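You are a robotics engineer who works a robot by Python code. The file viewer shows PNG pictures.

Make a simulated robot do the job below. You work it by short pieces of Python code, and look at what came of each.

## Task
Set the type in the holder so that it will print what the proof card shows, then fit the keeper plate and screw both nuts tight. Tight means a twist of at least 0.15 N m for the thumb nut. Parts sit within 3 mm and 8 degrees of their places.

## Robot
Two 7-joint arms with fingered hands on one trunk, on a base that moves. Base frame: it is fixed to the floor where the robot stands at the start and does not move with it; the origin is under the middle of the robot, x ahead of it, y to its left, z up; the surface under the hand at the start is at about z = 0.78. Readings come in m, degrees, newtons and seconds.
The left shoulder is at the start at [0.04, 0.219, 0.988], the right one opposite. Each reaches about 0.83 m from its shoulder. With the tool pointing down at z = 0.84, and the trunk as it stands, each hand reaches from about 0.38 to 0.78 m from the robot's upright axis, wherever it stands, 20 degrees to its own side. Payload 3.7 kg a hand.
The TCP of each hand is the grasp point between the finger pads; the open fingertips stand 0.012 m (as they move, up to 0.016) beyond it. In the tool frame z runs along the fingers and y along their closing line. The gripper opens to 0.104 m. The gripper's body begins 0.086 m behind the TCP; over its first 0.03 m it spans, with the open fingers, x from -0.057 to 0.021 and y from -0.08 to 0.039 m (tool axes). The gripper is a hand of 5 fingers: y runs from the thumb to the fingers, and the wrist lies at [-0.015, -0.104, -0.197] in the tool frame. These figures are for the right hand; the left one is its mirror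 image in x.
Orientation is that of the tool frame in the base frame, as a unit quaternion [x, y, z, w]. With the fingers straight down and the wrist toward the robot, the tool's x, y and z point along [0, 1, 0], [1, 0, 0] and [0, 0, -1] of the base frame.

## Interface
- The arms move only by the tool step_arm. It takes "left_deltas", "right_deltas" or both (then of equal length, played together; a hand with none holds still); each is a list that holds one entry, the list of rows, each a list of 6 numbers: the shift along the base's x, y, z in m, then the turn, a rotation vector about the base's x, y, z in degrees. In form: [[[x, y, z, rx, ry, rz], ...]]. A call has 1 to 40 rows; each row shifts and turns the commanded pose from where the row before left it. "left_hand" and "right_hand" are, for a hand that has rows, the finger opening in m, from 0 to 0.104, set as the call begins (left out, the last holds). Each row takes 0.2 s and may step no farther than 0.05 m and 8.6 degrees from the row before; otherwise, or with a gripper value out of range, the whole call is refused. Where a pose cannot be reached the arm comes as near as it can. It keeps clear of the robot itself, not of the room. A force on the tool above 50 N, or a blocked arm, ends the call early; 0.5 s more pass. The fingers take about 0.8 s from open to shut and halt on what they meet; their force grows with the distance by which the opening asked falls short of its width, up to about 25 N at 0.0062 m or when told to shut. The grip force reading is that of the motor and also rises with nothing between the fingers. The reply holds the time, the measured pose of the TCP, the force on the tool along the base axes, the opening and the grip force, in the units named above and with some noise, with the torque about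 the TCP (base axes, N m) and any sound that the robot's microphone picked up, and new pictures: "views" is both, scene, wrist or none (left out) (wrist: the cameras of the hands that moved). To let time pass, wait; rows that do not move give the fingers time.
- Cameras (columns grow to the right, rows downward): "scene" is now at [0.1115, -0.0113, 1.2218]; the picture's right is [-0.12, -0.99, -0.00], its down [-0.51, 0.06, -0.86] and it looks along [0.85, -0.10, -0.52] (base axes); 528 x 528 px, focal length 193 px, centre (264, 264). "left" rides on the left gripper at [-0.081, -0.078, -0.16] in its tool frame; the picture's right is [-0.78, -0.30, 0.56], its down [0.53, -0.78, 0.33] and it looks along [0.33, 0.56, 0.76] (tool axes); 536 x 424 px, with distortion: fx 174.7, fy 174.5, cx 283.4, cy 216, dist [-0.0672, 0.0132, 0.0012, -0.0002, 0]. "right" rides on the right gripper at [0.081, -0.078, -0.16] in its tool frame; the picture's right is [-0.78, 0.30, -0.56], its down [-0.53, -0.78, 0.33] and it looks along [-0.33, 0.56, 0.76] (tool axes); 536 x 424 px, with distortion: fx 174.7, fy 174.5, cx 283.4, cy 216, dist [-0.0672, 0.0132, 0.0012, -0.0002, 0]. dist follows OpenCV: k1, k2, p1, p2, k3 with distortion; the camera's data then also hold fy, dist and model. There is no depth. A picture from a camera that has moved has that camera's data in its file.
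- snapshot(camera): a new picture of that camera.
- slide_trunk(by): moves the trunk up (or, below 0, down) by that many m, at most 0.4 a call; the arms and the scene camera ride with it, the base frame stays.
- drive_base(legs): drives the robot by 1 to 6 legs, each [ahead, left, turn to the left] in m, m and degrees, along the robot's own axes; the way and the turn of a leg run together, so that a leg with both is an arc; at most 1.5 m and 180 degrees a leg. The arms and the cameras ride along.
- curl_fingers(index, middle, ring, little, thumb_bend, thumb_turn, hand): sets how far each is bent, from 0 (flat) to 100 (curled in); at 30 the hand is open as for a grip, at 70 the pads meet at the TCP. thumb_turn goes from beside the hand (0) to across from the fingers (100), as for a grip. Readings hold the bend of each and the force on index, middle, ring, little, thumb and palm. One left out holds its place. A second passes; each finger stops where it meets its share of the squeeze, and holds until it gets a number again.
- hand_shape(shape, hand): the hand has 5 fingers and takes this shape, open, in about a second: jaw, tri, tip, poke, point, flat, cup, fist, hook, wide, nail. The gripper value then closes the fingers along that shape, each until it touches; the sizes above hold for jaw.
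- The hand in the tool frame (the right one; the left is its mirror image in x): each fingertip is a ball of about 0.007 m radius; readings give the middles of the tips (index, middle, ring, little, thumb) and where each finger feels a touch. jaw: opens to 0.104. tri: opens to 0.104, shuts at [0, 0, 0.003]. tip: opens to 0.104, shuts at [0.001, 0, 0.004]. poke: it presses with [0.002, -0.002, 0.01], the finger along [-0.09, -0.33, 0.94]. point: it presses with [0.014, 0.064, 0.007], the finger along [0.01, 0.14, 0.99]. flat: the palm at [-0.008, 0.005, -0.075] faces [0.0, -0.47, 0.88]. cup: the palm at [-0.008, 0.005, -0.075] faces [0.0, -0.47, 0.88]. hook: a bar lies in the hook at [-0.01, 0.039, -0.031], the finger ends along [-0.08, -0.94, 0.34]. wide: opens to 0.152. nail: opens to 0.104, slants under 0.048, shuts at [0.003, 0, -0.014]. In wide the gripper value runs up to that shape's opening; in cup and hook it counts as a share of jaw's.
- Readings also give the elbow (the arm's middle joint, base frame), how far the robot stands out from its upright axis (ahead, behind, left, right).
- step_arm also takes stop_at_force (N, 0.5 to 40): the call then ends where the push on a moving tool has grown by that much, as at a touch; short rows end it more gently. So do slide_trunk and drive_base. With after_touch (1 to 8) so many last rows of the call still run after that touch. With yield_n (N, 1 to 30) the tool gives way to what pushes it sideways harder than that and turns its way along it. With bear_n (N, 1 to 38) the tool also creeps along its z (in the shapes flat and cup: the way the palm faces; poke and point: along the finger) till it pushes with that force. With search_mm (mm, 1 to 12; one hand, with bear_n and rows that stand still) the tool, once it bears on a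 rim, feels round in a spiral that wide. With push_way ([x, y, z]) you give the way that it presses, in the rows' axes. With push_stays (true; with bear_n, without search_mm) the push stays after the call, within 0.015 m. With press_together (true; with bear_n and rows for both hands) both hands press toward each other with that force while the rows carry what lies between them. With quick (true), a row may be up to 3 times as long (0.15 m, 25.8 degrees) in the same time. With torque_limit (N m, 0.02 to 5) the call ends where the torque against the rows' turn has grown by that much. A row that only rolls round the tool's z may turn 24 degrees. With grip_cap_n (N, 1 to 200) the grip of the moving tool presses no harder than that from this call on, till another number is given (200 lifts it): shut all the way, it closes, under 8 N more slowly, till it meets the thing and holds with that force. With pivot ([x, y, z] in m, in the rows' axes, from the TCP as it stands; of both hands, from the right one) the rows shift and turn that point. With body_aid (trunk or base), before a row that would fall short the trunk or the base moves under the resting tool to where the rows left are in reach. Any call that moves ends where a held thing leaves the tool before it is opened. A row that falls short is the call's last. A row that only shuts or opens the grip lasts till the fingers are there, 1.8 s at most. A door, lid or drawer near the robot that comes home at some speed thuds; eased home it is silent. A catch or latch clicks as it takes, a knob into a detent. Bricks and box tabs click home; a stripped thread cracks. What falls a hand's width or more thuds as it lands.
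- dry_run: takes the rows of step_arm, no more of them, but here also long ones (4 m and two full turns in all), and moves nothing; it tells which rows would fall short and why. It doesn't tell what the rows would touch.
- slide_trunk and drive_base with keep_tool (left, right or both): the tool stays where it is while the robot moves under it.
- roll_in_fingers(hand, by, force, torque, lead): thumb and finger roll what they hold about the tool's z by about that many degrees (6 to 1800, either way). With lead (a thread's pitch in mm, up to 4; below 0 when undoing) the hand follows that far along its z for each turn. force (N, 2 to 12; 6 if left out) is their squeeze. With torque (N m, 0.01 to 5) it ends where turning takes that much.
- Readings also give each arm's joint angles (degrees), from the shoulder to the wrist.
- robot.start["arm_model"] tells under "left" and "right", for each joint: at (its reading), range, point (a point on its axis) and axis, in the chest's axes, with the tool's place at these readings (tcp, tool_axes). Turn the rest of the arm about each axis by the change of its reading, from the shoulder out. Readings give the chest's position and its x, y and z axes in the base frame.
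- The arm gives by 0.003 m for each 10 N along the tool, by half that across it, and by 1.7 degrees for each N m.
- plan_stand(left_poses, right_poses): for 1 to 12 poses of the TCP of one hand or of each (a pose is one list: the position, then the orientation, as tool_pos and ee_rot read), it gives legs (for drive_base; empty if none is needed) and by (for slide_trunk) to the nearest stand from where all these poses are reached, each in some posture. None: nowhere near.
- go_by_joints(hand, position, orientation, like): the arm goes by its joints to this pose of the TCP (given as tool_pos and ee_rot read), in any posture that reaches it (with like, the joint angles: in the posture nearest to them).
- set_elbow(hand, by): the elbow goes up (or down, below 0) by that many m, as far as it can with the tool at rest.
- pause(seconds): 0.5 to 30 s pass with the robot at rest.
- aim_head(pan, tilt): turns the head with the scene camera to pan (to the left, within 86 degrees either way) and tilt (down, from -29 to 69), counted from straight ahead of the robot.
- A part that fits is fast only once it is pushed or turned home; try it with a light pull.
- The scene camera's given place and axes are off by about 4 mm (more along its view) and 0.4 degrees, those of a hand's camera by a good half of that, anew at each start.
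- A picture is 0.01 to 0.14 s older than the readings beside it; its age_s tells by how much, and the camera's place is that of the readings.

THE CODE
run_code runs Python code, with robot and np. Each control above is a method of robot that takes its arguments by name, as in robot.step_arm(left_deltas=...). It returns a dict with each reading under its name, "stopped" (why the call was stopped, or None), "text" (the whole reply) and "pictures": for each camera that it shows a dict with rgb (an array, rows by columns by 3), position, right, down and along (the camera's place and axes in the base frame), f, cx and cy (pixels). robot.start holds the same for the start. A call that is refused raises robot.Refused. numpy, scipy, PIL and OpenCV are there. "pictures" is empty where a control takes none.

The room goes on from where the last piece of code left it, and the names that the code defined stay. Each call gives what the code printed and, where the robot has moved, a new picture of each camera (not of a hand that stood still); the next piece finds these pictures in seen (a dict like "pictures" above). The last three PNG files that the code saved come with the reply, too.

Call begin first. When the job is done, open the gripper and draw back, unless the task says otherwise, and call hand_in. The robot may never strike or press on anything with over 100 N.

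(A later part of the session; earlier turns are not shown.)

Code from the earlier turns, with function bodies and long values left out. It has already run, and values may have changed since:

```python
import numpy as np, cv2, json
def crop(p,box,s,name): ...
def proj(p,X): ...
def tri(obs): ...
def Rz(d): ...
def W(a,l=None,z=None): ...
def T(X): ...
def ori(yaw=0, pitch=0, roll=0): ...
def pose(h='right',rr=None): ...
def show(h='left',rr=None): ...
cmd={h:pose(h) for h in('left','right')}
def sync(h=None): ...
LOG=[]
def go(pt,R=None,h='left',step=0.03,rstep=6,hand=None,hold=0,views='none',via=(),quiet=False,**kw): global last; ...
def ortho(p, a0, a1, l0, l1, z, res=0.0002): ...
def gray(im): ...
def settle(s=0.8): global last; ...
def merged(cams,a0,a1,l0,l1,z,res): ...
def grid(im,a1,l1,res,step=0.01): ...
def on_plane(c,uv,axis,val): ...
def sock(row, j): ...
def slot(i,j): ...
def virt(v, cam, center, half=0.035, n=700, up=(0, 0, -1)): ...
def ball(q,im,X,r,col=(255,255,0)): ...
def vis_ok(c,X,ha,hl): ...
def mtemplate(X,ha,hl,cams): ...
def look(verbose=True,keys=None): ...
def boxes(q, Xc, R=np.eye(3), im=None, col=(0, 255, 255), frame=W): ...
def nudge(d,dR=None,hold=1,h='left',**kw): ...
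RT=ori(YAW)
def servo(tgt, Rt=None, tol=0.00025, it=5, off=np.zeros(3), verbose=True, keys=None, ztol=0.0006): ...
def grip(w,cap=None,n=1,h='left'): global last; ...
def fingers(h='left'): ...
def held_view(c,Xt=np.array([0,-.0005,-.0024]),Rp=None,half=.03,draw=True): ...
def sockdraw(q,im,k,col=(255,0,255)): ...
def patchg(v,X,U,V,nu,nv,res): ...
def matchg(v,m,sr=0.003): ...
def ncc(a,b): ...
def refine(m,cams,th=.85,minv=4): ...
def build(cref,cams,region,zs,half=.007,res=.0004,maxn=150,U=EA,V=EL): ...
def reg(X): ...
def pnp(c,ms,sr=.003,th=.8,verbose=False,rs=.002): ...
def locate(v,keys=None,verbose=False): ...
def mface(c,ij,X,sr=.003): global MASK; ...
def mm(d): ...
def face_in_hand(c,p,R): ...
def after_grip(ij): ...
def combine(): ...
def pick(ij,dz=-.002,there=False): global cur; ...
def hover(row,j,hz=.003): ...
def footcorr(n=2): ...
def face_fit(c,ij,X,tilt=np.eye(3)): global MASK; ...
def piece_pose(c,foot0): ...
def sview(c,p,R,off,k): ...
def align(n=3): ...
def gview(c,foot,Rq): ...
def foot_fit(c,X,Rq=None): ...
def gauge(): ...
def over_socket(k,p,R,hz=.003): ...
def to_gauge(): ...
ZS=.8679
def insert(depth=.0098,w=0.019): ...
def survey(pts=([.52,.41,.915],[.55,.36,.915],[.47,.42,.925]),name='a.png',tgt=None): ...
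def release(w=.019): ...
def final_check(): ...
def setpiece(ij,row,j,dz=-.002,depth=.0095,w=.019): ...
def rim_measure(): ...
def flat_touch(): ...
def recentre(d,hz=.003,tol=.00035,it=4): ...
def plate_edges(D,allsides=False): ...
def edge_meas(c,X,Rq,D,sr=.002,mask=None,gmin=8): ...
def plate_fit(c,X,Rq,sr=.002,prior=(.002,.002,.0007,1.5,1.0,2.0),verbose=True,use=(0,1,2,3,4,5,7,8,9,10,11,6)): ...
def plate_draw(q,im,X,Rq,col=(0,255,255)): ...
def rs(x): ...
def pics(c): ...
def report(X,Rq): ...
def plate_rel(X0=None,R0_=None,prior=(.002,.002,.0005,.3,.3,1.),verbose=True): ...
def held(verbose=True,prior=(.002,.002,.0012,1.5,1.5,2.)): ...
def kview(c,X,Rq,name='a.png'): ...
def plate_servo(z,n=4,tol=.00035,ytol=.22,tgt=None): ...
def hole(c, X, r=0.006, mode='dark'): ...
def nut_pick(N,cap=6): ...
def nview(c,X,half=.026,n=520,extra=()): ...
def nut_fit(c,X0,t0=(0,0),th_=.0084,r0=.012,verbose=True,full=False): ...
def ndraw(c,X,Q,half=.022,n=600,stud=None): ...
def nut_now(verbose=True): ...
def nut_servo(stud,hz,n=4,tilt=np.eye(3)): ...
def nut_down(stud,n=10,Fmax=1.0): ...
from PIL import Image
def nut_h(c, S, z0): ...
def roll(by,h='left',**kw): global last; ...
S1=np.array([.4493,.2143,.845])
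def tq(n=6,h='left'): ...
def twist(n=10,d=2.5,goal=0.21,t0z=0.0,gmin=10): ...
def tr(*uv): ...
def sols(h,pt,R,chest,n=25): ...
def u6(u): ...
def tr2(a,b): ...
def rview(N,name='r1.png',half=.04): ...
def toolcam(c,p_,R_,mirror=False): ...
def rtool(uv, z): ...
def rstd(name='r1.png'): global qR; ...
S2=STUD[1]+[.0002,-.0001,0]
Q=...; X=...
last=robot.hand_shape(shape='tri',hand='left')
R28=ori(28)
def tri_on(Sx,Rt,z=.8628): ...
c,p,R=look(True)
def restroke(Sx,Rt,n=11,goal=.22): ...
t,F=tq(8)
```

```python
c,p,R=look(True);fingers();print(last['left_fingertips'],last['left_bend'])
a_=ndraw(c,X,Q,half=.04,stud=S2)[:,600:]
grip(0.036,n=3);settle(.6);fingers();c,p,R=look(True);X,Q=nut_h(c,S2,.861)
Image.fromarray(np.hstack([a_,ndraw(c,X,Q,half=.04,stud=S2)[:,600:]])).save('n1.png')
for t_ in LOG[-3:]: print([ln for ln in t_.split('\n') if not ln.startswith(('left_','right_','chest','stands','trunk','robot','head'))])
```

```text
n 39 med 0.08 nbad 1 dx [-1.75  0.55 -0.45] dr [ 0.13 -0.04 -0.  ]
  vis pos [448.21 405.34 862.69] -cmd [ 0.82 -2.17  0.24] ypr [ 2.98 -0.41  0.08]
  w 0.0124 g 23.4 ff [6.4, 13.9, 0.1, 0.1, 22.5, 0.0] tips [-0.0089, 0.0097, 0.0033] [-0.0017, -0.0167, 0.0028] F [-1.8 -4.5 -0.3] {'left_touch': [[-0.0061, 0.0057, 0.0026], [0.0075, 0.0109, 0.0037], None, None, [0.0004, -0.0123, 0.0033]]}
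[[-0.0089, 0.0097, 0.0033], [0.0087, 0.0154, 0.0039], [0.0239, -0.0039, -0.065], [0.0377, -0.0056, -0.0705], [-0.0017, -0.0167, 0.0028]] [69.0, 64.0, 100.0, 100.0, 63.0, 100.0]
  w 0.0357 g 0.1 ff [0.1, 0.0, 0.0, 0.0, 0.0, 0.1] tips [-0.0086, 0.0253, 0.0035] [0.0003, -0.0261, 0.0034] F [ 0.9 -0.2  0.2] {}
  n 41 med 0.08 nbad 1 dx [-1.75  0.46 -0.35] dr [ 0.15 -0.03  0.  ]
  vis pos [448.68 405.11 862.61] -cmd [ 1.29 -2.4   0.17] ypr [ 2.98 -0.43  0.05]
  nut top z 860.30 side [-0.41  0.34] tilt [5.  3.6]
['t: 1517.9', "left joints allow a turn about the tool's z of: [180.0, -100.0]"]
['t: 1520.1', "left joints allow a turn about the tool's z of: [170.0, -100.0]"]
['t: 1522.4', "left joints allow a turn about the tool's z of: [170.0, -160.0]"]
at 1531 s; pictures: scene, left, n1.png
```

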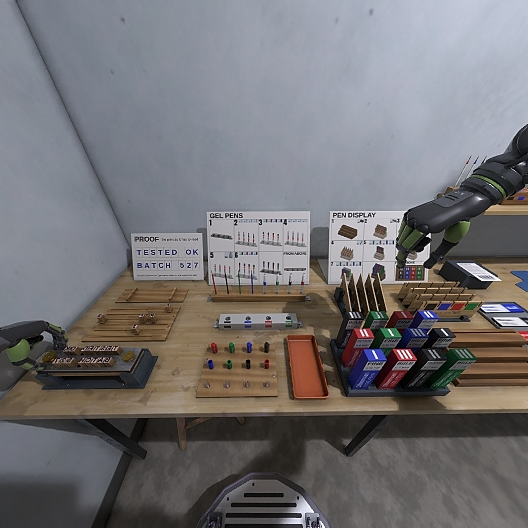

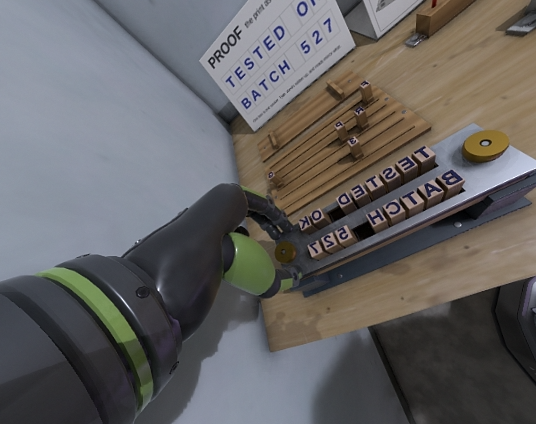

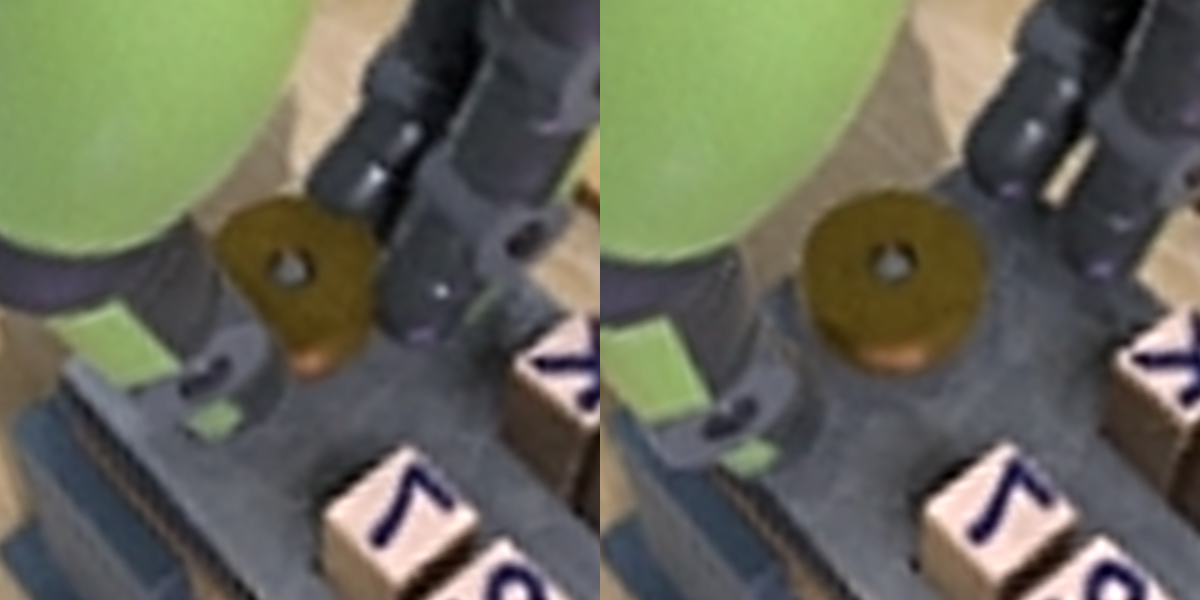

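```python
def smooth(Sx,Rt,deg=22,n=8,lim=.23,z=.8625,bias=np.zeros(3)):
    global last
    p0=T(cmd['left'][0]);go(p0+[0,0,.001],Rt,rstep=5,quiet=True);settle(.5)
    tg=np.array([Sx[0],Sx[1],0])-T(Rt[:,1])*.0006*np.array([1,1,0])+bias
    c,p,R=servo([tg[0],tg[1],z],Rt,it=4,tol=.0004,ztol=.0004,verbose=False)
    t0,F0=tq(6);print('at',mm(p),'free',t0.round(3))
    grip(0.0,cap=12,n=2);grip(0.0,cap=25,n=3);fingers()
    nudge([0,0,0],Rz(-deg),hold=0,rstep=deg/n+.01,torque_limit=lim)
    r1=last;print('  stop',r1['stopped'],'tq',r1['left_torque'],'F',T(r1['left_contact_force']).round(1),r1['left_finger forces']);show('left')
    ts=[]
    for i in range(4):
        settle(.5);ts.append(last['left_torque'][2])
        if np.abs(last['left_mean force']).max()>5: break
    print('  holding',ts,'mean %.3f'%np.mean(ts),T(last['left_mean force']).round(1),[k for k in last if 'sound' in k]);fingers()
    c,p,R=look(False);print('  at',mm(p))
    grip(0.036,n=3);sync('left')
    return np.mean(ts)
m=smooth(S2,ori(25),bias=np.array([0,.0004,0]))
```

```text
at [448.35 408.19 862.4 ] free [-0.005 -0.007  0.   ]
  w 0.013 g 24.8 ff [10.9, 12.0, 0.0, 0.0, 22.6, 0.0] tips [-0.0108, 0.0095, 0.0037] [-0.0023, -0.0168, 0.0029] F [ 0.7 -1.7 -0.5] {'left_touch': [[-0.0084, 0.0065, 0.0038], [0.0077, 0.0102, 0.0027], None, None, [-0.0002, -0.012, 0.0027]]}
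  stop None tq [-0.01, 0.02, 0.09] F [ 0.5 -8.9 -0.1] [8.8, 14.0, 0.0, 0.1, 23.8, 0.0]
left t 1544.9 pos [0.4491 0.4023 0.863 ] yaw/roll/pitch [3.  0.1 0.1] F [ 0.5 -8.9 -0.1] w 0.012 g 24.8 stop None
  holding [0.14] mean 0.140 [ 0.9 -9.4 -0. ] []
  w 0.0111 g 24.7 ff [7.4, 15.1, 0.2, 0.0, 25.3, 0.0] tips [-0.0078, 0.0068, 0.0035] [-0.0041, -0.0147, 0.0022] F [ 0.4 -8.9  0.2] {'left_touch': [[-0.0047, 0.0036, 0.0033], [0.0094, 0.01, 0.004], None, None, [-0.0009, -0.0119, 0.0018]]}
  at [449.35 403.28 862.76]
at 1547 s; pictures: scene
```

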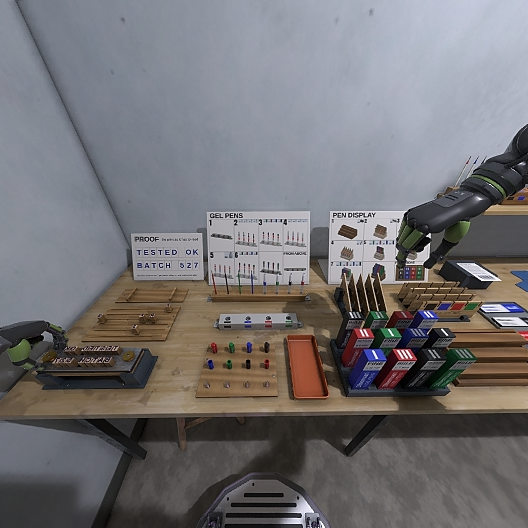

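```python
def circ():
    P=np.array([last['left_touch'][k][:2] for k in(0,1,4) if last['left_touch'][k] is not None])*1000
    if len(P)<3: return None
    return np.linalg.solve(2*(P[1:]-P[0]),(P[1:]**2).sum(1)-(P[0]**2).sum()).round(1)
def st(tag=''):
    ft=last['left_fingertips'];ff=last['left_finger forces']
    print('  ',tag,'tq %.2f'%last['left_torque'][2],'F',T(last['left_contact_force']).round(1),'ff',ff[0],ff[1],ff[4],'tips',[list(np.round(np.array(ft[k][:2])*1000,1)) for k in(0,1,4)],'c',circ(),'w',last['left_gripper_width'],'l',mm(T(pose('left')[0])[1]),last['stopped'])
np.set_printoptions(legacy='1.25')
c,p,R=look(True);Image.fromarray(ndraw(c,X,Q,half=.05,stud=S2)).save('n1.png')
Rt=ori(25);go(T(cmd['left'][0])+[0,.003,.001],Rt,rstep=5,quiet=True);settle(.5)
tg=np.array([S2[0],S2[1],0])+T(Rt@[.0012,-.0004,0])
c,p,R=servo([tg[0],tg[1],.8625],Rt,it=4,tol=.0004,ztol=.0004);fingers()
grip(0.018,cap=200,n=3);settle(.6);st('18')
grip(0.0145,n=3);settle(.6);st('14.5')
```

```text
n 40 med 0.11 nbad 1 dx [-0.04 -0.3   0.75] dr [ 0.07 -0.06  0.  ]
  vis pos [448.85 404.89 862.26] -cmd [-0.32  0.    0.66] ypr [3.04 0.11 0.25]
  servo 0 err [-1.33 -2.63 -1.33] rot [0.09 0.2  0.08]
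  servo 1 err [ 0.42  0.01 -0.29] rot [0.05 0.18 0.1 ]
  servo 2 err [ 0.31  0.01 -0.33] rot [0.06 0.16 0.1 ]
  w 0.0359 g 0.1 ff [0.0, 0.1, 0.1, 0.1, 0.0, 0.1] tips [-0.0092, 0.0247, 0.0039] [0.0003, -0.0261, 0.0029] F [ 1.  -0.4 -0.3] {}
   18 tq -0.04 F [-0.4  0.5  0.3] ff 1.7 3.4 5.0 tips [[-8.7, 15.6], [9.0, 14.5], [0.2, -17.7]] c [0.3 0.4] w 0.0195 l 408.38 None
   14.5 tq -0.03 F [0.  1.6 0.7] ff 3.3 6.4 8.8 tips [[-9.3, 15.5], [8.5, 14.9], [-0.3, -17.7]] c [-0.1  0.5] w 0.016 l 408.44 None
at 1555 s; pictures: scene, left, n1.png
```

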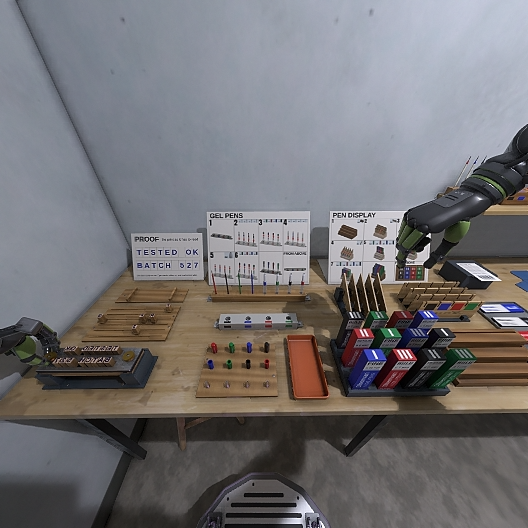

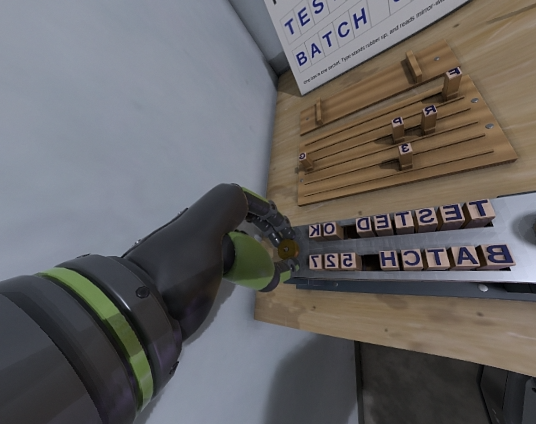

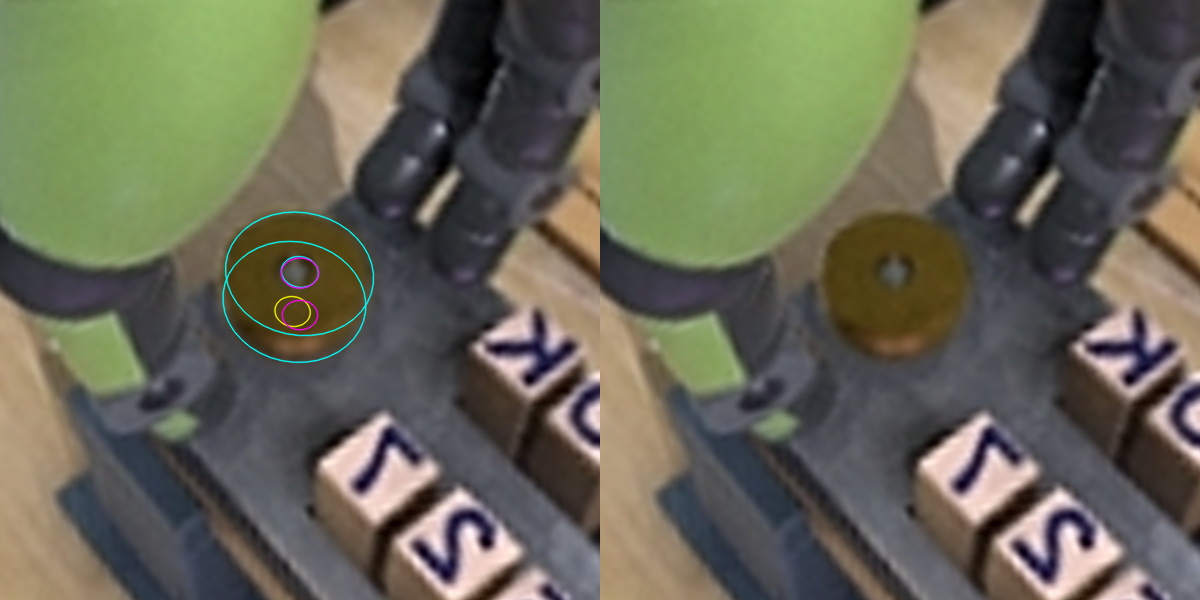

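```python
for w in(.011,.0075):
    grip(w,n=3);settle(.6);st(str(w))
    if last['left_finger forces'][4]>21: break
def chunks(n=6,d=4,goal=.23):
    for i in range(n):
        nudge([0,0,0],Rz(-d),hold=0,rstep=2.1);st('%d'%(d*(i+1)));a=last['left_torque'][2]
        settle(.5);b=last['left_torque'][2];F=last['left_mean force'];print('       then %.2f'%b,T(F).round(1),[k for k in last if 'sound' in k])
        cc=circ()
        if (a+b)/2>goal or np.abs(F).max()>5.5 or cc is None or abs(cc[0])>2.8: break
cc=circ()
if cc is not None and abs(cc[0])<1.5: chunks()
```

```text
0.011 tq -0.07 F [-1.3  2.1  1.2] ff 6.7 9.9 15.5 tips [[-9.0, 13.9], [9.3, 13.8], [0.3, -16.8]] c [-1.4  0.3] w 0.0154 l 408.52 None
   0.0075 tq -0.08 F [-1.4 -0.6  0.5] ff 13.6 12.0 22.6 tips [[-8.0, 15.8], [11.8, 12.1], [0.2, -16.2]] c [-0.2  0.3] w 0.0135 l 407.78 None
   4 tq 0.01 F [-0.6  2.8  2.4] ff 16.0 21.4 23.2 tips [[-8.2, 15.1], [9.1, 12.2], [-1.6, -16.8]] c [-1.5  0.2] w 0.0132 l 410.14 None
       then -0.01 [-0.5  2.2  2.2] []
   8 tq 0.05 F [-0.2  4.3  1.7] ff 11.0 17.7 22.4 tips [[-10.4, 14.4], [7.0, 13.2], [-3.6, -16.5]] c [-2.8 -0.1] w 0.0131 l 410.24 None
       then 0.06 [-0.8  3.8  1.1] []
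   12 tq 0.14 F [-0.6  1.9  0.9] ff 11.1 16.7 23.7 tips [[-10.4, 14.4], [8.9, 11.6], [-2.5, -15.8]] c [-1.4  0.4] w 0.0132 l 410.02 None
       then 0.10 [-0.8  1.9  0.6] []
   16 tq 0.20 F [-1.3  1.8  0.4] ff 11.3 17.6 24.8 tips [[-10.4, 14.4], [8.8, 12.0], [-2.5, -15.8]] c [-1.6  0.5] w 0.0133 l 410.08 None
       then 0.15 [-0.9  2.1  0.7] []
   20 tq 0.19 F [-2.   0.7  0.8] ff 11.2 15.5 24.5 tips [[-10.4, 14.4], [10.9, 11.9], [-2.2, -15.7]] c [-2.   0.2] w 0.0138 l 408.77 None
       then 0.20 [-0.9  0.8  0.2] []
   24 tq 0.20 F [-0.2  0.3  0.1] ff 11.2 16.8 25.3 tips [[-10.4, 14.4], [10.9, 11.9], [-1.1, -16.1]] c [-0.4  1.1] w 0.0141 l 408.63 None
       then 0.22 [-0.7  0.6 -0.1] []
at 1566 s; pictures: scene, left
```

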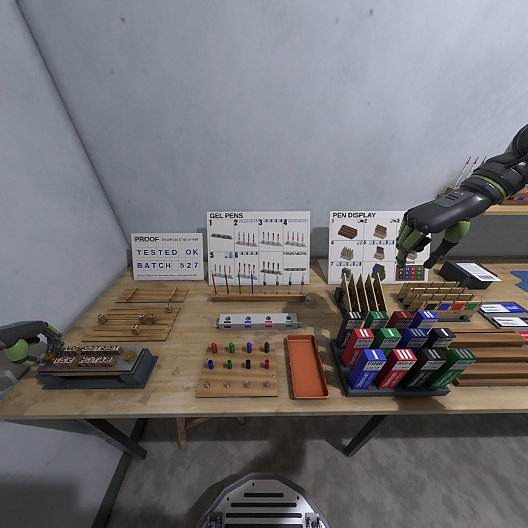

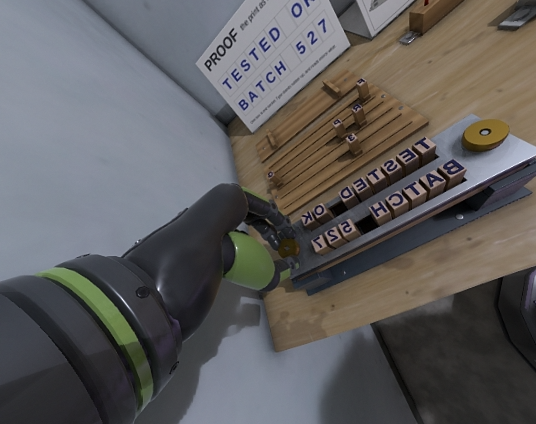

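```python
t,F=tq(6);print('holding',t.round(3),T(F).round(1),last['stands out']);st()
if t[2]<.21 and np.abs(F).max()<4:
    chunks(2,3.5,.24)
    t,F=tq(8);print('holding',t.round(3),T(F).round(1),last['stands out']);st()
grip(0.036,n=3);t0,F0=tq(8);print('free',t0.round(3));sync('left');fingers()
```

```text
holding [ 0.017 -0.042 -0.003] [7.  4.2 3. ] [0.488, 0.385, 0.596, 0.554]
    tq -0.06 F [10.8  6.4  5.3] ff 1.1 0.0 14.8 tips [[-9.1, 8.4], [8.6, 9.3], [9.4, 4.3]] c None w 0.0027 l 410.71 None
free [-0.006  0.    -0.004]
  w 0.0353 g 0.1 ff [0.0, 0.0, 0.0, 0.0, 0.1, 0.0] tips [-0.0091, 0.0261, 0.0038] [0.0004, -0.0255, 0.0026] F [ 0.5 -0.2 -0.1] {}
at 1576 s; pictures: scene, left
```

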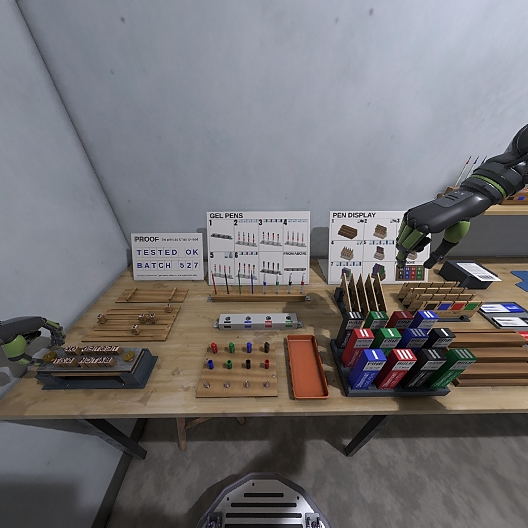

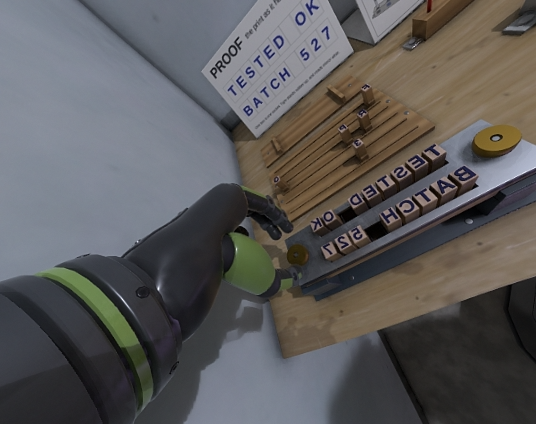

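```python
print(T(pose('left')[0]))
nudge([0,0,.025],step=.005,stop_at_force=3);print(last['stopped']);settle(.6)
c,p,R=look(True);X,Q=nut_h(c,S2,.861)
Image.fromarray(ndraw(c,X,Q,half=.05,stud=S2)).save('n1.png');print(last['stands out'],last['chest position'])
```

```text
[0.4563 0.4122 0.8701]
None
  n 42 med 0.12 nbad 1 dx [ 0.29 -0.25  1.04] dr [ 0.11 -0.06  0.04]
  vis pos [448.04 408.9  887.07] -cmd [-8.26 -3.34 -8.03] ypr [ 0.61  0.05 -0.11]
  nut top z 858.67 side [-0.06  0.05] tilt [3.7 2.7]
[0.487, 0.386, 0.595, 0.554] [-0.0039, -0.1418, 1.0887]
at 1578 s; pictures: scene, left, n1.png
```

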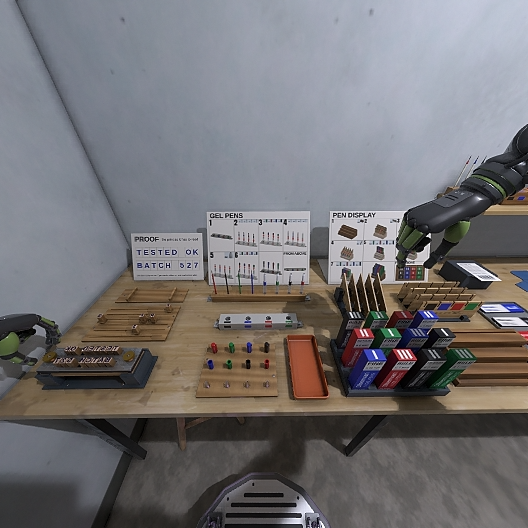

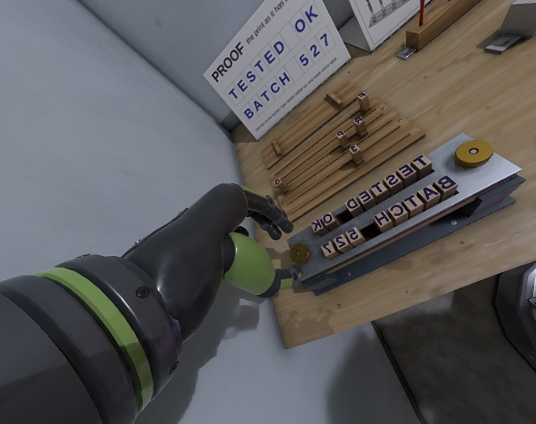

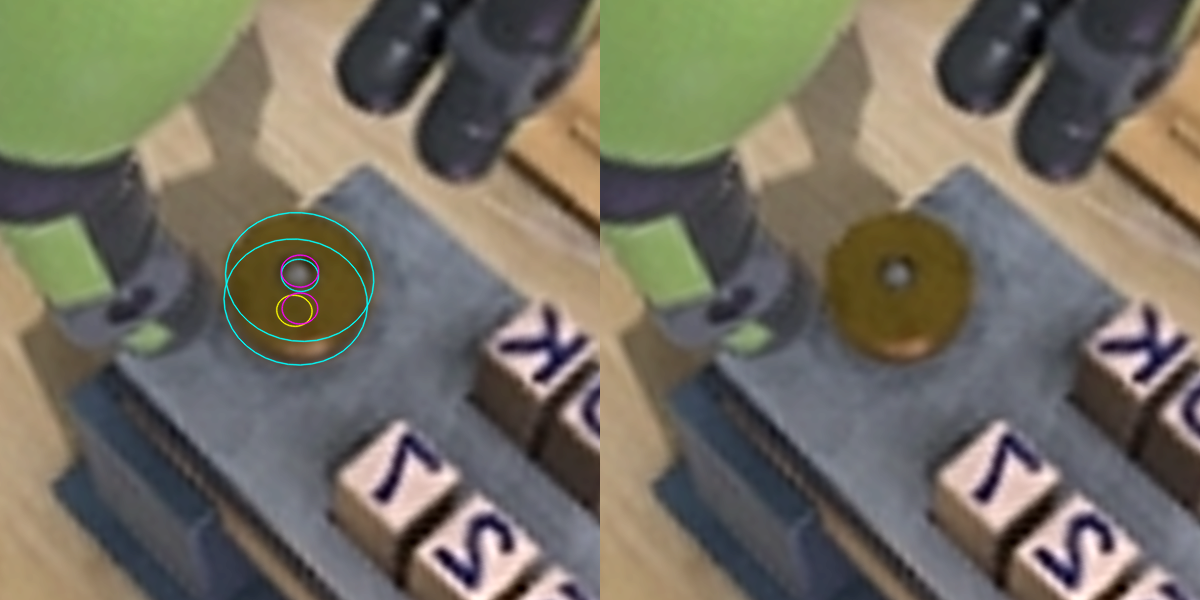

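```python
cmd['left']=(W(p),R)
def retest(Sx,Rt,bias=.0012,n=7,goal=.22):
    tg=np.array([Sx[0],Sx[1],0])+T(Rt@[bias,-.0004,0])
    c,p,R=look(False)
    go([tg[0],tg[1],max(p[2],.883)],Rt,hold=1,quiet=True);settle(.5)
    c,p,R=look(False);nudge([0,0,.882-p[2]],step=.005);settle(.5)
    c,p,R=servo([tg[0],tg[1],0.880],Rt,it=2,tol=.0006,ztol=.001,verbose=False)
    nudge([0,0,.865-p[2]],step=.004,stop_at_force=2.5);assert not last['stopped'];settle(.5)
    c,p,R=servo([tg[0],tg[1],.8624],Rt,it=4,tol=.0004,ztol=.0004,verbose=False);print('at',mm(p));fingers()
    try:
        for w in(.018,.0145,.011,.0075):
            grip(w,cap=200,n=3);st(str(w))
        cc=circ()
        if cc is not None and abs(cc[0])<1.8: chunks(n,4,goal)
    finally:
        grip(0.036,n=3)
    t0,F0=tq(6);print('free',t0.round(3));fingers()
    nudge([0,0,.025],step=.005,stop_at_force=3);print(last['stopped']);settle(.6)
    c,p,R=look(True);cmd['left']=(W(p),R);return c
c=retest(S2,ori(26))
Image.fromarray(ndraw(c,X,Q,half=.05,stud=S2)).save('n1.png')
```

```text
at [447.93 408.71 862.27]
  w 0.0353 g 0.0 ff [0.7, 0.0, 0.0, 0.0, 0.3, 0.0] tips [-0.0091, 0.0261, 0.0038] [0.0004, -0.0255, 0.0026] F [0.2 0.8 0.6] {'left_touch': [[-0.0121, 0.0264, 0.0119], None, None, None, None]}
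   0.018 tq 0.01 F [-0.8 -1.3  1.3] ff 3.3 3.3 8.7 tips [[-8.9, 15.1], [8.7, 15.3], [0.4, -17.3]] c [-0.6 -0.1] w 0.0208 l 408.35 None
   0.0145 tq 0.02 F [-1.  -1.7  0.2] ff 6.7 7.1 13.9 tips [[-8.5, 14.5], [8.7, 15.3], [-0.2, -16.9]] c [-0.2  0.1] w 0.0165 l 408.46 None
   0.011 tq 0.04 F [-0.5 -1.7 -0.7] ff 10.4 10.0 19.8 tips [[-7.9, 14.2], [9.6, 14.2], [-0.2, -16.9]] c [-0.9 -0.1] w 0.0155 l 408.25 None
   0.0075 tq 0.07 F [-1.5 -1.7  0. ] ff 11.1 11.4 23.3 tips [[-10.1, 13.9], [10.1, 14.5], [0.1, -15.5]] c [0.3 0.5] w 0.0152 l 408.1 None
   4 tq 0.11 F [-1.7 -0.7 -0.4] ff 13.3 12.0 24.6 tips [[-8.3, 15.0], [10.1, 14.1], [-0.8, -15.8]] c [-0.1  0.4] w 0.0155 l 408.13 None
       then 0.09 [-1.1 -1.4  0. ] []
   8 tq 0.17 F [-0.9 -1.4  0. ] ff 12.7 13.5 24.4 tips [[-8.3, 15.0], [9.9, 12.7], [-1.6, -16.8]] c [-1.7  0.2] w 0.0148 l 408.74 None
       then 0.18 [-0.9 -1.8  0.1] []
   12 tq 0.17 F [-1.1 -0.4  0.1] ff 14.0 11.2 22.4 tips [[-8.2, 15.2], [10.0, 12.1], [4.7, -16.0]] c [-0.8  0.3] w 0.0147 l 410.15 None
       then 0.18 [-1.9  0.8  0.4] []
   16 tq 0.10 F [ 4.7 10.9  0. ] ff 9.5 0.1 20.5 tips [[-8.8, 11.2], [8.0, 7.7], [7.7, 4.3]] c None w 0.0106 l 413.84 None
       then -0.01 [ 5.8 10.3  1.1] []
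free [-0.002 -0.007  0.015]
  w 0.0377 g 0.1 ff [0.0, 0.1, 0.0, 0.0, 0.0, 0.0] tips [-0.0083, 0.0244, 0.0037] [0.0005, -0.0262, 0.0035] F [-0.2  0.4 -0.2] {}
None
  n 42 med 0.12 nbad 2 dx [-0.43  0.03 -0.55] dr [ 0.01 -0.07  0.04]
  vis pos [447.39 408.66 887.24] -cmd [-1.14  0.27  0.18] ypr [10.45  0.06  0.07]
at 1604 s; pictures: scene, left, n1.png
```

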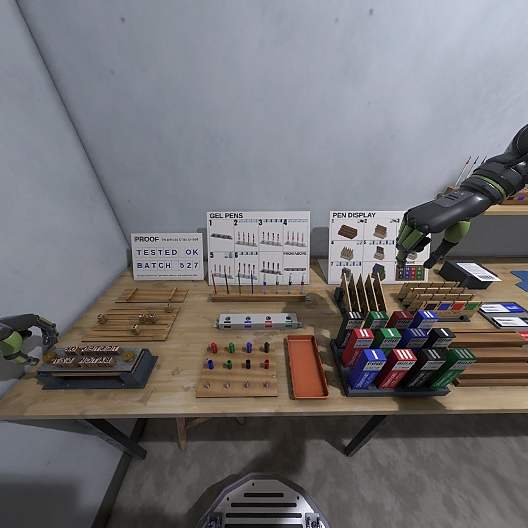

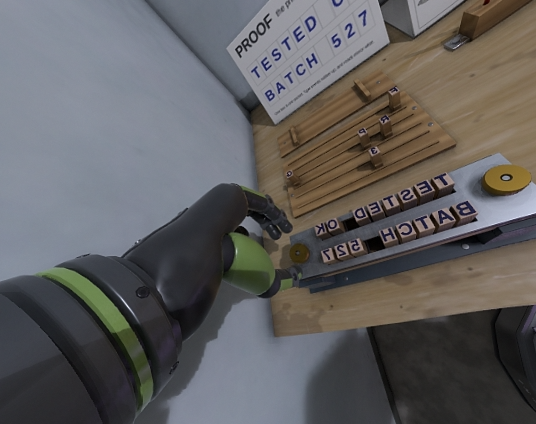

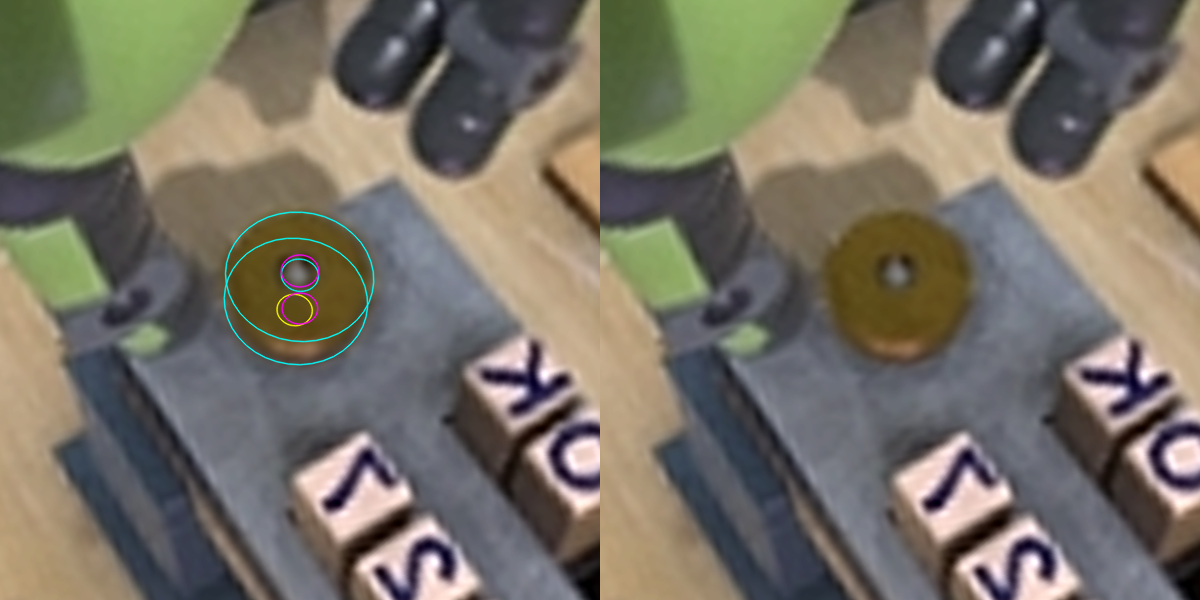

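```python
def stroke(Sx,yaw,bias=.0007,n=7,d=4,goal=.24,pitch=2.0,z=.8622):
    Rt=ori(yaw,pitch)
    tg=np.array([Sx[0],Sx[1],0])+T(ori(yaw)@[bias,-.0004,0])
    c,p,R=look(False)
    go([tg[0],tg[1],max(p[2],.883)],Rt,hold=1,quiet=True);settle(.5)
    c,p,R=look(False);nudge([0,0,.882-p[2]],step=.005);settle(.5)
    c,p,R=servo([tg[0],tg[1],0.880],Rt,it=2,tol=.0006,ztol=.001,verbose=False)
    nudge([0,0,.865-p[2]],step=.004,stop_at_force=2.5);assert not last['stopped'];settle(.5)
    c,p,R=servo([tg[0],tg[1],z],Rt,it=5,tol=.0004,ztol=.0004,verbose=False);print('at',mm(p));fingers()
    out=[]
    try:
        for w in(.018,.0145,.011,.0075):
            grip(w,cap=200,n=3);st(str(w))
        print('   contact z',[t_[2] if t_ else None for t_ in last['left_touch']])
        cc=circ()
        if cc is not None and abs(cc[0])<1.8:
            for i in range(n):
                nudge([0,0,0],Rz(-d),hold=0,rstep=2.1);st('%d'%(d*(i+1)));out.append(last['left_torque'][2]);cc=circ()
                if (len(out)>1 and np.mean(out[-2:])>goal) or np.abs(last['left_contact_force']).max()>5.5 or cc is None or abs(cc[0])>2.8 or last['left_fingertips'][4][0]>.003: break
    finally:
        grip(0.036,n=3)
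    fingers()
    nudge([0,0,.025],step=.005,stop_at_force=3);print(last['stopped']);settle(.6)
    c,p,R=look(True);cmd['left']=(W(p),R);return c,out
c,o=stroke(S2,26)
```

```text
at [447.43 408.45 862.5 ]
  w 0.0381 g 0.0 ff [0.0, 0.1, 0.0, 0.0, 4.1, 0.0] tips [-0.0083, 0.0244, 0.0037] [0.0001, -0.026, 0.0029] F [ 0.7 -0.1  4.2] {'left_touch': [None, None, None, None, [-0.0039, -0.0287, 0.0112]]}
   0.018 tq 0.02 F [-1.4 -1.4  3.7] ff 3.2 2.4 10.2 tips [[-8.2, 14.1], [8.7, 14.9], [0.0, -18.0]] c [ 1.  -1.2] w 0.0193 l 408.08 None
   0.0145 tq 0.05 F [-1.2 -0.7  4.7] ff 7.6 7.6 19.3 tips [[-8.8, 15.1], [8.7, 14.4], [-1.1, -17.2]] c [-0.7 -0.4] w 0.0172 l 408.41 None
   0.011 tq 0.10 F [-0.6 -0.5  3.8] ff 11.1 12.0 24.4 tips [[-9.8, 13.5], [8.3, 14.5], [-0.7, -17.2]] c [ 0.6 -0.6] w 0.0154 l 408.61 None
   0.0075 tq 0.05 F [-2.6 -1.8  3.5] ff 13.0 12.2 25.8 tips [[-7.8, 14.2], [9.1, 13.0], [-1.3, -16.2]] c [-2.6  0.1] w 0.015 l 408.11 None
   contact z [0.0038, 0.003, None, None, 0.0028]
  w 0.0373 g 0.0 ff [0.1, 0.1, 0.0, 0.1, 4.3, 0.0] tips [-0.0092, 0.0252, 0.0041] [-0.0009, -0.0271, 0.0045] F [ 0.5 -0.   5.1] {'left_touch': [None, None, None, None, [-0.0037, -0.0309, 0.0124]]}
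None
  n 35 med 0.17 nbad 3 dx [-0.08 -0.45  0.2 ] dr [-0.04 -0.09 -0.05]
  vis pos [447.36 409.22 885.65] -cmd [ 0.2   0.28 -0.22] ypr [25.9  -0.12  2.21]
at 1622 s; pictures: scene, left
```

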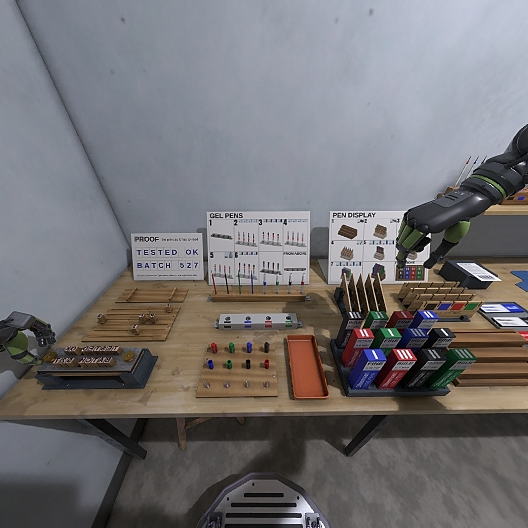

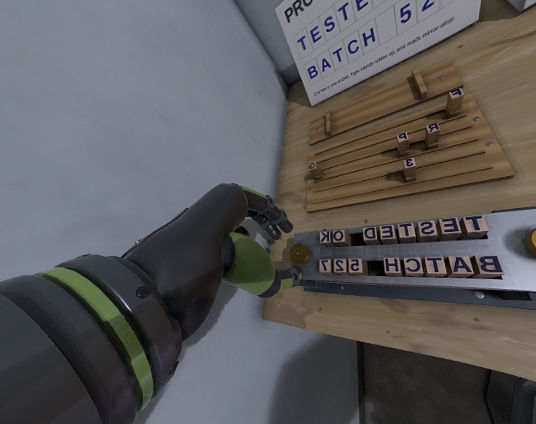

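```python
def stroke(Sx,yaw,bias=.0007,n=7,d=4,goal=.235,pitch=0.4,z=.8626):
    Rt=ori(yaw,pitch)
    tg=np.array([Sx[0],Sx[1],0])+T(ori(yaw)@[bias,-.0002,0])
    c,p,R=look(False)
    go([tg[0],tg[1],max(p[2],.883)],Rt,hold=1,quiet=True);settle(.5)
    c,p,R=look(False);nudge([0,0,.882-p[2]],step=.005);settle(.5)
    c,p,R=servo([tg[0],tg[1],0.880],Rt,it=2,tol=.0006,ztol=.001,verbose=False)
    nudge([0,0,.865-p[2]],step=.004,stop_at_force=2.5);assert not last['stopped'];settle(.5)
    c,p,R=servo([tg[0],tg[1],z],Rt,it=4,tol=.0004,ztol=.0005,verbose=False);print('at',mm(p));fingers()
    out=[]
    def ok():
        ft=last['left_fingertips']
        return abs(ft[0][1]-ft[1][1])<.0042 and abs(ft[4][0])<.0036 and ft[4][1]<-.014 and np.abs(last['left_contact_force']).max()<5.5
    try:
        for w in(.018,.0145,.011,.0075):
            grip(w,cap=200,n=3);st(str(w))
        for i in range(n):
            if not ok() or (len(out)>1 and np.mean(out[-2:])>goal): break
            nudge([0,0,0],Rz(-d),hold=0,rstep=2.1);st('%d'%(d*(i+1)));out.append(last['left_torque'][2])
    finally:
        grip(0.036,n=3)
    fingers()
    nudge([0,0,.025],step=.005,stop_at_force=3);print(last['stopped']);settle(.6)
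    c,p,R=look(True);cmd['left']=(W(p),R);return c,out
c,o=stroke(S2,26)
```

```text
at [448.   408.4  862.74]
  w 0.0358 g 0.1 ff [0.0, 0.0, 0.0, 0.1, 0.0, 0.0] tips [-0.0092, 0.0252, 0.0041] [0.0001, -0.0268, 0.0033] F [-0.4 -0.7  0.8] {}
   0.018 tq 0.04 F [-1.3 -0.9  1.1] ff 5.2 2.7 10.3 tips [[-9.1, 15.3], [8.7, 14.9], [-1.2, -16.9]] c [-0.8  0.1] w 0.0189 l 408.61 None
   0.0145 tq 0.04 F [-1.  -1.  -0.7] ff 7.0 5.8 12.4 tips [[-9.1, 15.3], [8.7, 14.9], [-1.2, -16.9]] c [-0.8  0.4] w 0.0173 l 408.81 None
   0.011 tq 0.04 F [-1.2 -1.7  0.4] ff 12.6 9.6 22.7 tips [[-7.6, 14.8], [9.6, 13.6], [-0.3, -16.2]] c [-0.1  0.7] w 0.0165 l 408.11 None
   0.0075 tq -0.01 F [-1.6 -2.3  0.2] ff 12.5 9.6 22.6 tips [[-7.6, 14.8], [9.6, 13.6], [0.9, -16.1]] c [0.1 0.8] w 0.0162 l 408.17 None
   4 tq 0.07 F [-1.9 -1.9 -0.1] ff 12.7 10.4 23.0 tips [[-7.6, 14.8], [9.6, 13.6], [-1.8, -15.5]] c [0.9 0.3] w 0.0162 l 409.11 None
   8 tq 0.11 F [-2.4 -1.5  0.6] ff 11.2 13.8 23.5 tips [[-10.0, 14.8], [9.6, 13.6], [-2.2, -15.5]] c [0.4 1.2] w 0.0158 l 408.81 None
   12 tq 0.17 F [-2.  -1.1  0.5] ff 10.8 16.6 24.6 tips [[-10.0, 14.8], [8.9, 14.5], [-2.7, -16.1]] c [-0.2  0.4] w 0.0154 l 408.34 None
   16 tq 0.15 F [-1.5 -3.9 -0.4] ff 9.8 14.0 24.8 tips [[-8.9, 13.8], [9.2, 14.6], [-2.3, -15.9]] c [2.1 0.5] w 0.0154 l 407.85 None
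   20 tq 0.23 F [-1.3 -4.1 -0.7] ff 9.8 15.6 26.6 tips [[-10.6, 13.2], [9.2, 14.6], [-3.5, -16.2]] c [1.4 0.6] w 0.0155 l 407.67 None
   24 tq 0.18 F [-1.3 -2.6  0.6] ff 12.6 12.8 23.0 tips [[-9.1, 13.2], [9.2, 14.6], [1.8, -16.1]] c [1.  0.1] w 0.0153 l 408.41 None
   28 tq 0.17 F [-0.8 -1.8  0.2] ff 12.9 12.4 22.2 tips [[-7.6, 14.8], [9.9, 15.6], [1.0, -16.1]] c [-0.6  0.2] w 0.0154 l 408.49 None
  w 0.0373 g 0.1 ff [0.1, 0.0, 0.0, 0.1, 0.0, 0.0] tips [-0.0086, 0.0253, 0.0039] [0.0005, -0.0252, 0.0037] F [-0.7 -0.5  0.1] {}
None
  n 49 med 0.09 nbad 1 dx [-0.25 -0.16  0.36] dr [-0.04 -0.05  0.02]
  vis pos [448.27 408.53 887.39] -cmd [ 0.51 -0.22 -0.09] ypr [-2.21  0.27  0.1 ]
at 1642 s; pictures: scene, left
```

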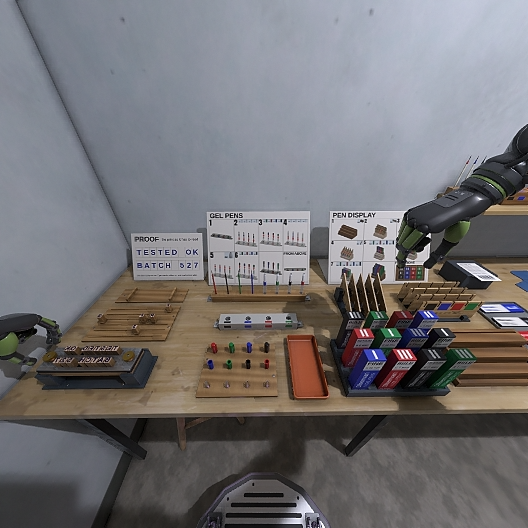

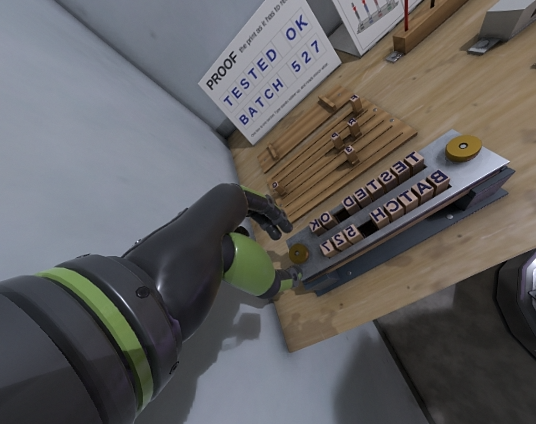

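```python
go([S2[0],S2[1]-.01,.92],RT,step=.015)
go([S1[0],S1[1],.915],RT,step=.02,hold=1);settle(.6)
c,p,R=look(True);cmd['left']=(W(p),R)
c,o=stroke(S1,0.4,bias=.0005,n=6,d=4,goal=.175)
print(o)
```

```text
left t 1643.4 pos [0.4471 0.3972 0.9212] yaw/roll/pitch [ 0.6 -0.2  0.2] F [0.4 0.2 0.4] w 0.0373 g 0.1 stop None
left t 1646.0 pos [0.4501 0.2126 0.9161] yaw/roll/pitch [ 0.6 -0.2  0.2] F [-0.2 -1.1 -0.3] w 0.0373 g 0.1 stop None
  n 60 med 0.09 nbad 4 dx [ 0.53 -0.83 -0.3 ] dr [-0.05 -0.09 -0.03]
  vis pos [449.87 214.03 915.68] -cmd [ 0.57 -0.27  0.68] ypr [ 0.59 -0.13  0.13]
at [449.05 214.3  863.55]
  w 0.0373 g 0.1 ff [0.0, 0.1, 0.0, 0.1, 0.1, 0.0] tips [-0.0086, 0.0253, 0.0039] [0.0005, -0.0252, 0.0037] F [0.1 0.4 0.6] {}
   0.018 tq 0.04 F [-0.3 -0.5 -0.5] ff 1.8 3.5 5.4 tips [[-7.7, 15.9], [8.8, 15.8], [0.1, -16.4]] c [0.9 1.1] w 0.0204 l 213.83 None
   0.0145 tq 0.06 F [-0.1  0.4  0.1] ff 6.8 9.5 16.9 tips [[-9.7, 15.3], [9.2, 15.1], [-0.9, -15.7]] c [0.4 1.6] w 0.0177 l 213.93 None
   0.011 tq 0.00 F [-1.6 -1.7  0.7] ff 10.2 12.2 22.9 tips [[-8.1, 15.0], [10.5, 15.0], [-0.3, -15.6]] c [1.2 1.3] w 0.017 l 214.11 None
   0.0075 tq -0.01 F [-2.6 -0.9  0.6] ff 10.3 11.8 22.8 tips [[-8.1, 15.0], [10.5, 15.0], [-0.3, -15.6]] c [1.6 0.9] w 0.0163 l 214.19 None
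   4 tq 0.07 F [-1.8 -1.4  0.2] ff 10.3 13.0 23.4 tips [[-8.1, 15.0], [10.3, 15.0], [-1.0, -16.1]] c [1.4 2. ] w 0.0163 l 214.49 None
   8 tq 0.14 F [-0.9 -0.4 -0.7] ff 10.4 14.6 23.6 tips [[-8.1, 15.0], [10.3, 15.0], [-0.9, -15.1]] c [1.2 1.2] w 0.0163 l 212.26 None
   12 tq 0.15 F [-2.8 -2.1  0.2] ff 9.3 16.0 24.9 tips [[-8.6, 14.2], [10.3, 15.0], [-0.9, -15.1]] c [2.2 0.8] w 0.0166 l 211.98 None
   16 tq 0.15 F [-3.3 -2.2 -0.2] ff 8.9 15.2 26.0 tips [[-8.6, 14.2], [10.2, 14.2], [-1.2, -16.4]] c [1.7 0.6] w 0.0165 l 212.78 None
   20 tq 0.15 F [-1.8 -0.7  0.7] ff 11.9 14.2 24.4 tips [[-8.6, 14.2], [11.2, 13.5], [2.4, -14.9]] c [1.1 1.2] w 0.016 l 213.65 None
   24 tq 0.24 F [-1.8  1.9  0.1] ff 11.7 14.9 24.9 tips [[-7.2, 14.6], [11.2, 13.5], [1.9, -15.1]] c [0.5 1.3] w 0.016 l 214.06 None
  w 0.037 g 0.0 ff [0.0, 0.1, 0.0, 0.0, 0.0, 0.0] tips [-0.0079, 0.0252, 0.0041] [0.0003, -0.0263, 0.0028] F [-0.2 -0.2 -0.3] {}
None
  n 53 med 0.1 nbad 6 dx [-0.13 -0.03 -0.22] dr [-0.06  0.05  0.08]
  vis pos [448.99 214.59 888.  ] -cmd [-0.36  0.63 -0.46] ypr [-23.64  -0.06   0.3 ]
[0.07, 0.14, 0.15, 0.15, 0.15, 0.24]
at 1671 s; pictures: scene, left
```

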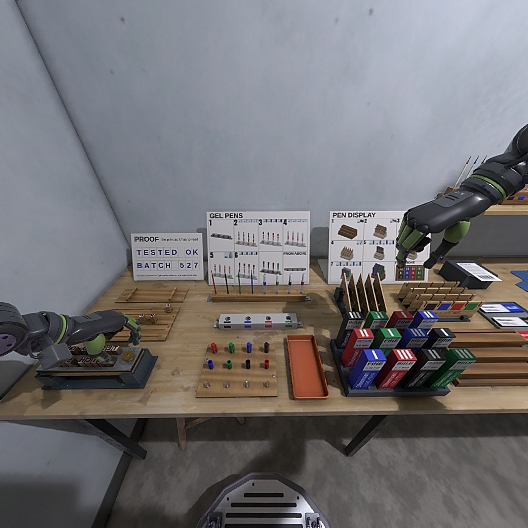

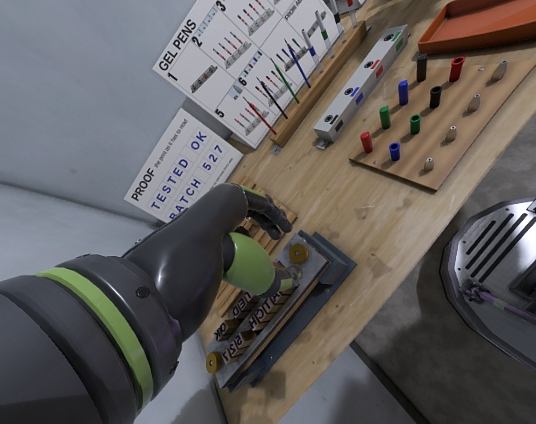

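```python
go([S1[0],S1[1],.93],RT,step=.015,hold=1)
last=robot.hand_shape(shape='tip',hand='left');grip(.03)
CV,out=survey(pts=([.52,.41,.925],[.55,.36,.925],[.47,.42,.93],[.56,.40,.96]))
c=CV[0]
im=np.clip(ortho(c,.405,.495,.18,.445,ZS,.0002)*1.5,0,255).astype(np.uint8)
Image.fromarray(np.vstack([im,im[:,::-1]])).save('final.png')
# nut tops by triangulating the fitted centres
for nm,Sx in(('right',S1),('left',S2)):
    obs=[]
    for c in CV:
        if not vis_ok(c,np.r_[Sx[:2],.861],.013,.013): continue
        try: X_,Q_,b_=nut_fit(c,np.r_[Sx[:2],.861],verbose=False,full=True);obs.append((c,proj(c,W(X_))[0]))
        except Exception as e: pass
    if len(obs)>1: X_,e=tri(obs);print(nm,mm(T(X_)),np.round(e,2))
    else: print(nm,len(obs))
crop(CV[2],(290,110,536,330),5,'side.png')
```

```text
left t 1672.2 pos [0.4497 0.2141 0.9308] yaw/roll/pitch [0.4 0.4 0.6] F [ 0.2 -0.3 -0.9] w 0.037 g 0.0 stop None
(0, 0) K [ 0.62  0.16 -0.06] yaw -0.6 n 4 e 0.13
(0, 1) O [0.4  0.34 0.03] yaw 1.7 n 4 e 0.1
(0, 3) D [ 0.23  0.18 -0.25] yaw -0.7 n 4 e 0.1
(0, 4) E [ 0.02  0.42 -0.11] yaw -0.9 n 4 e 0.14
(0, 5) T [ 0.11  0.36 -0.08] yaw 0.2 n 4 e 0.13
(0, 6) S [ 0.03  0.69 -0.18] yaw -1.1 n 4 e 0.09
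(0, 7) E [ 0.58  0.61 -0.17] yaw -0.1 n 4 e 0.09
(0, 8) T [ 0.27  0.31 -0.24] yaw -0.0 n 4 e 0.12
(1, 0) 7 [ 0.51  0.47 -0.03] yaw 0.3 n 4 e 0.15
(1, 1) 2 [ 0.66 -0.15 -0.15] yaw 0.3 n 4 e 0.09
(1, 2) 5 [ 0.72  0.58 -0.06] yaw -0.0 n 4 e 0.11
(1, 4) H [ 0.78 -0.1  -0.21] yaw -0.2 n 4 e 0.12
(1, 5) C [ 0.51 -0.17 -0.13] yaw 1.2 n 4 e 0.17
(1, 6) T [ 0.54  0.24 -0.34] yaw 0.6 n 4 e 0.14
(1, 7) A [ 0.49  0.26 -0.27] yaw 1.0 n 4 e 0.12
(1, 8) B [ 0.44  0.28 -0.13] yaw 0.4 n 3 e 0.18
right 1
left [448.44 407.51 860.74] [0.77 0.87 1.14 1.04]
at 1683 s; pictures: scene, left, a.png, final.png, side.png
```

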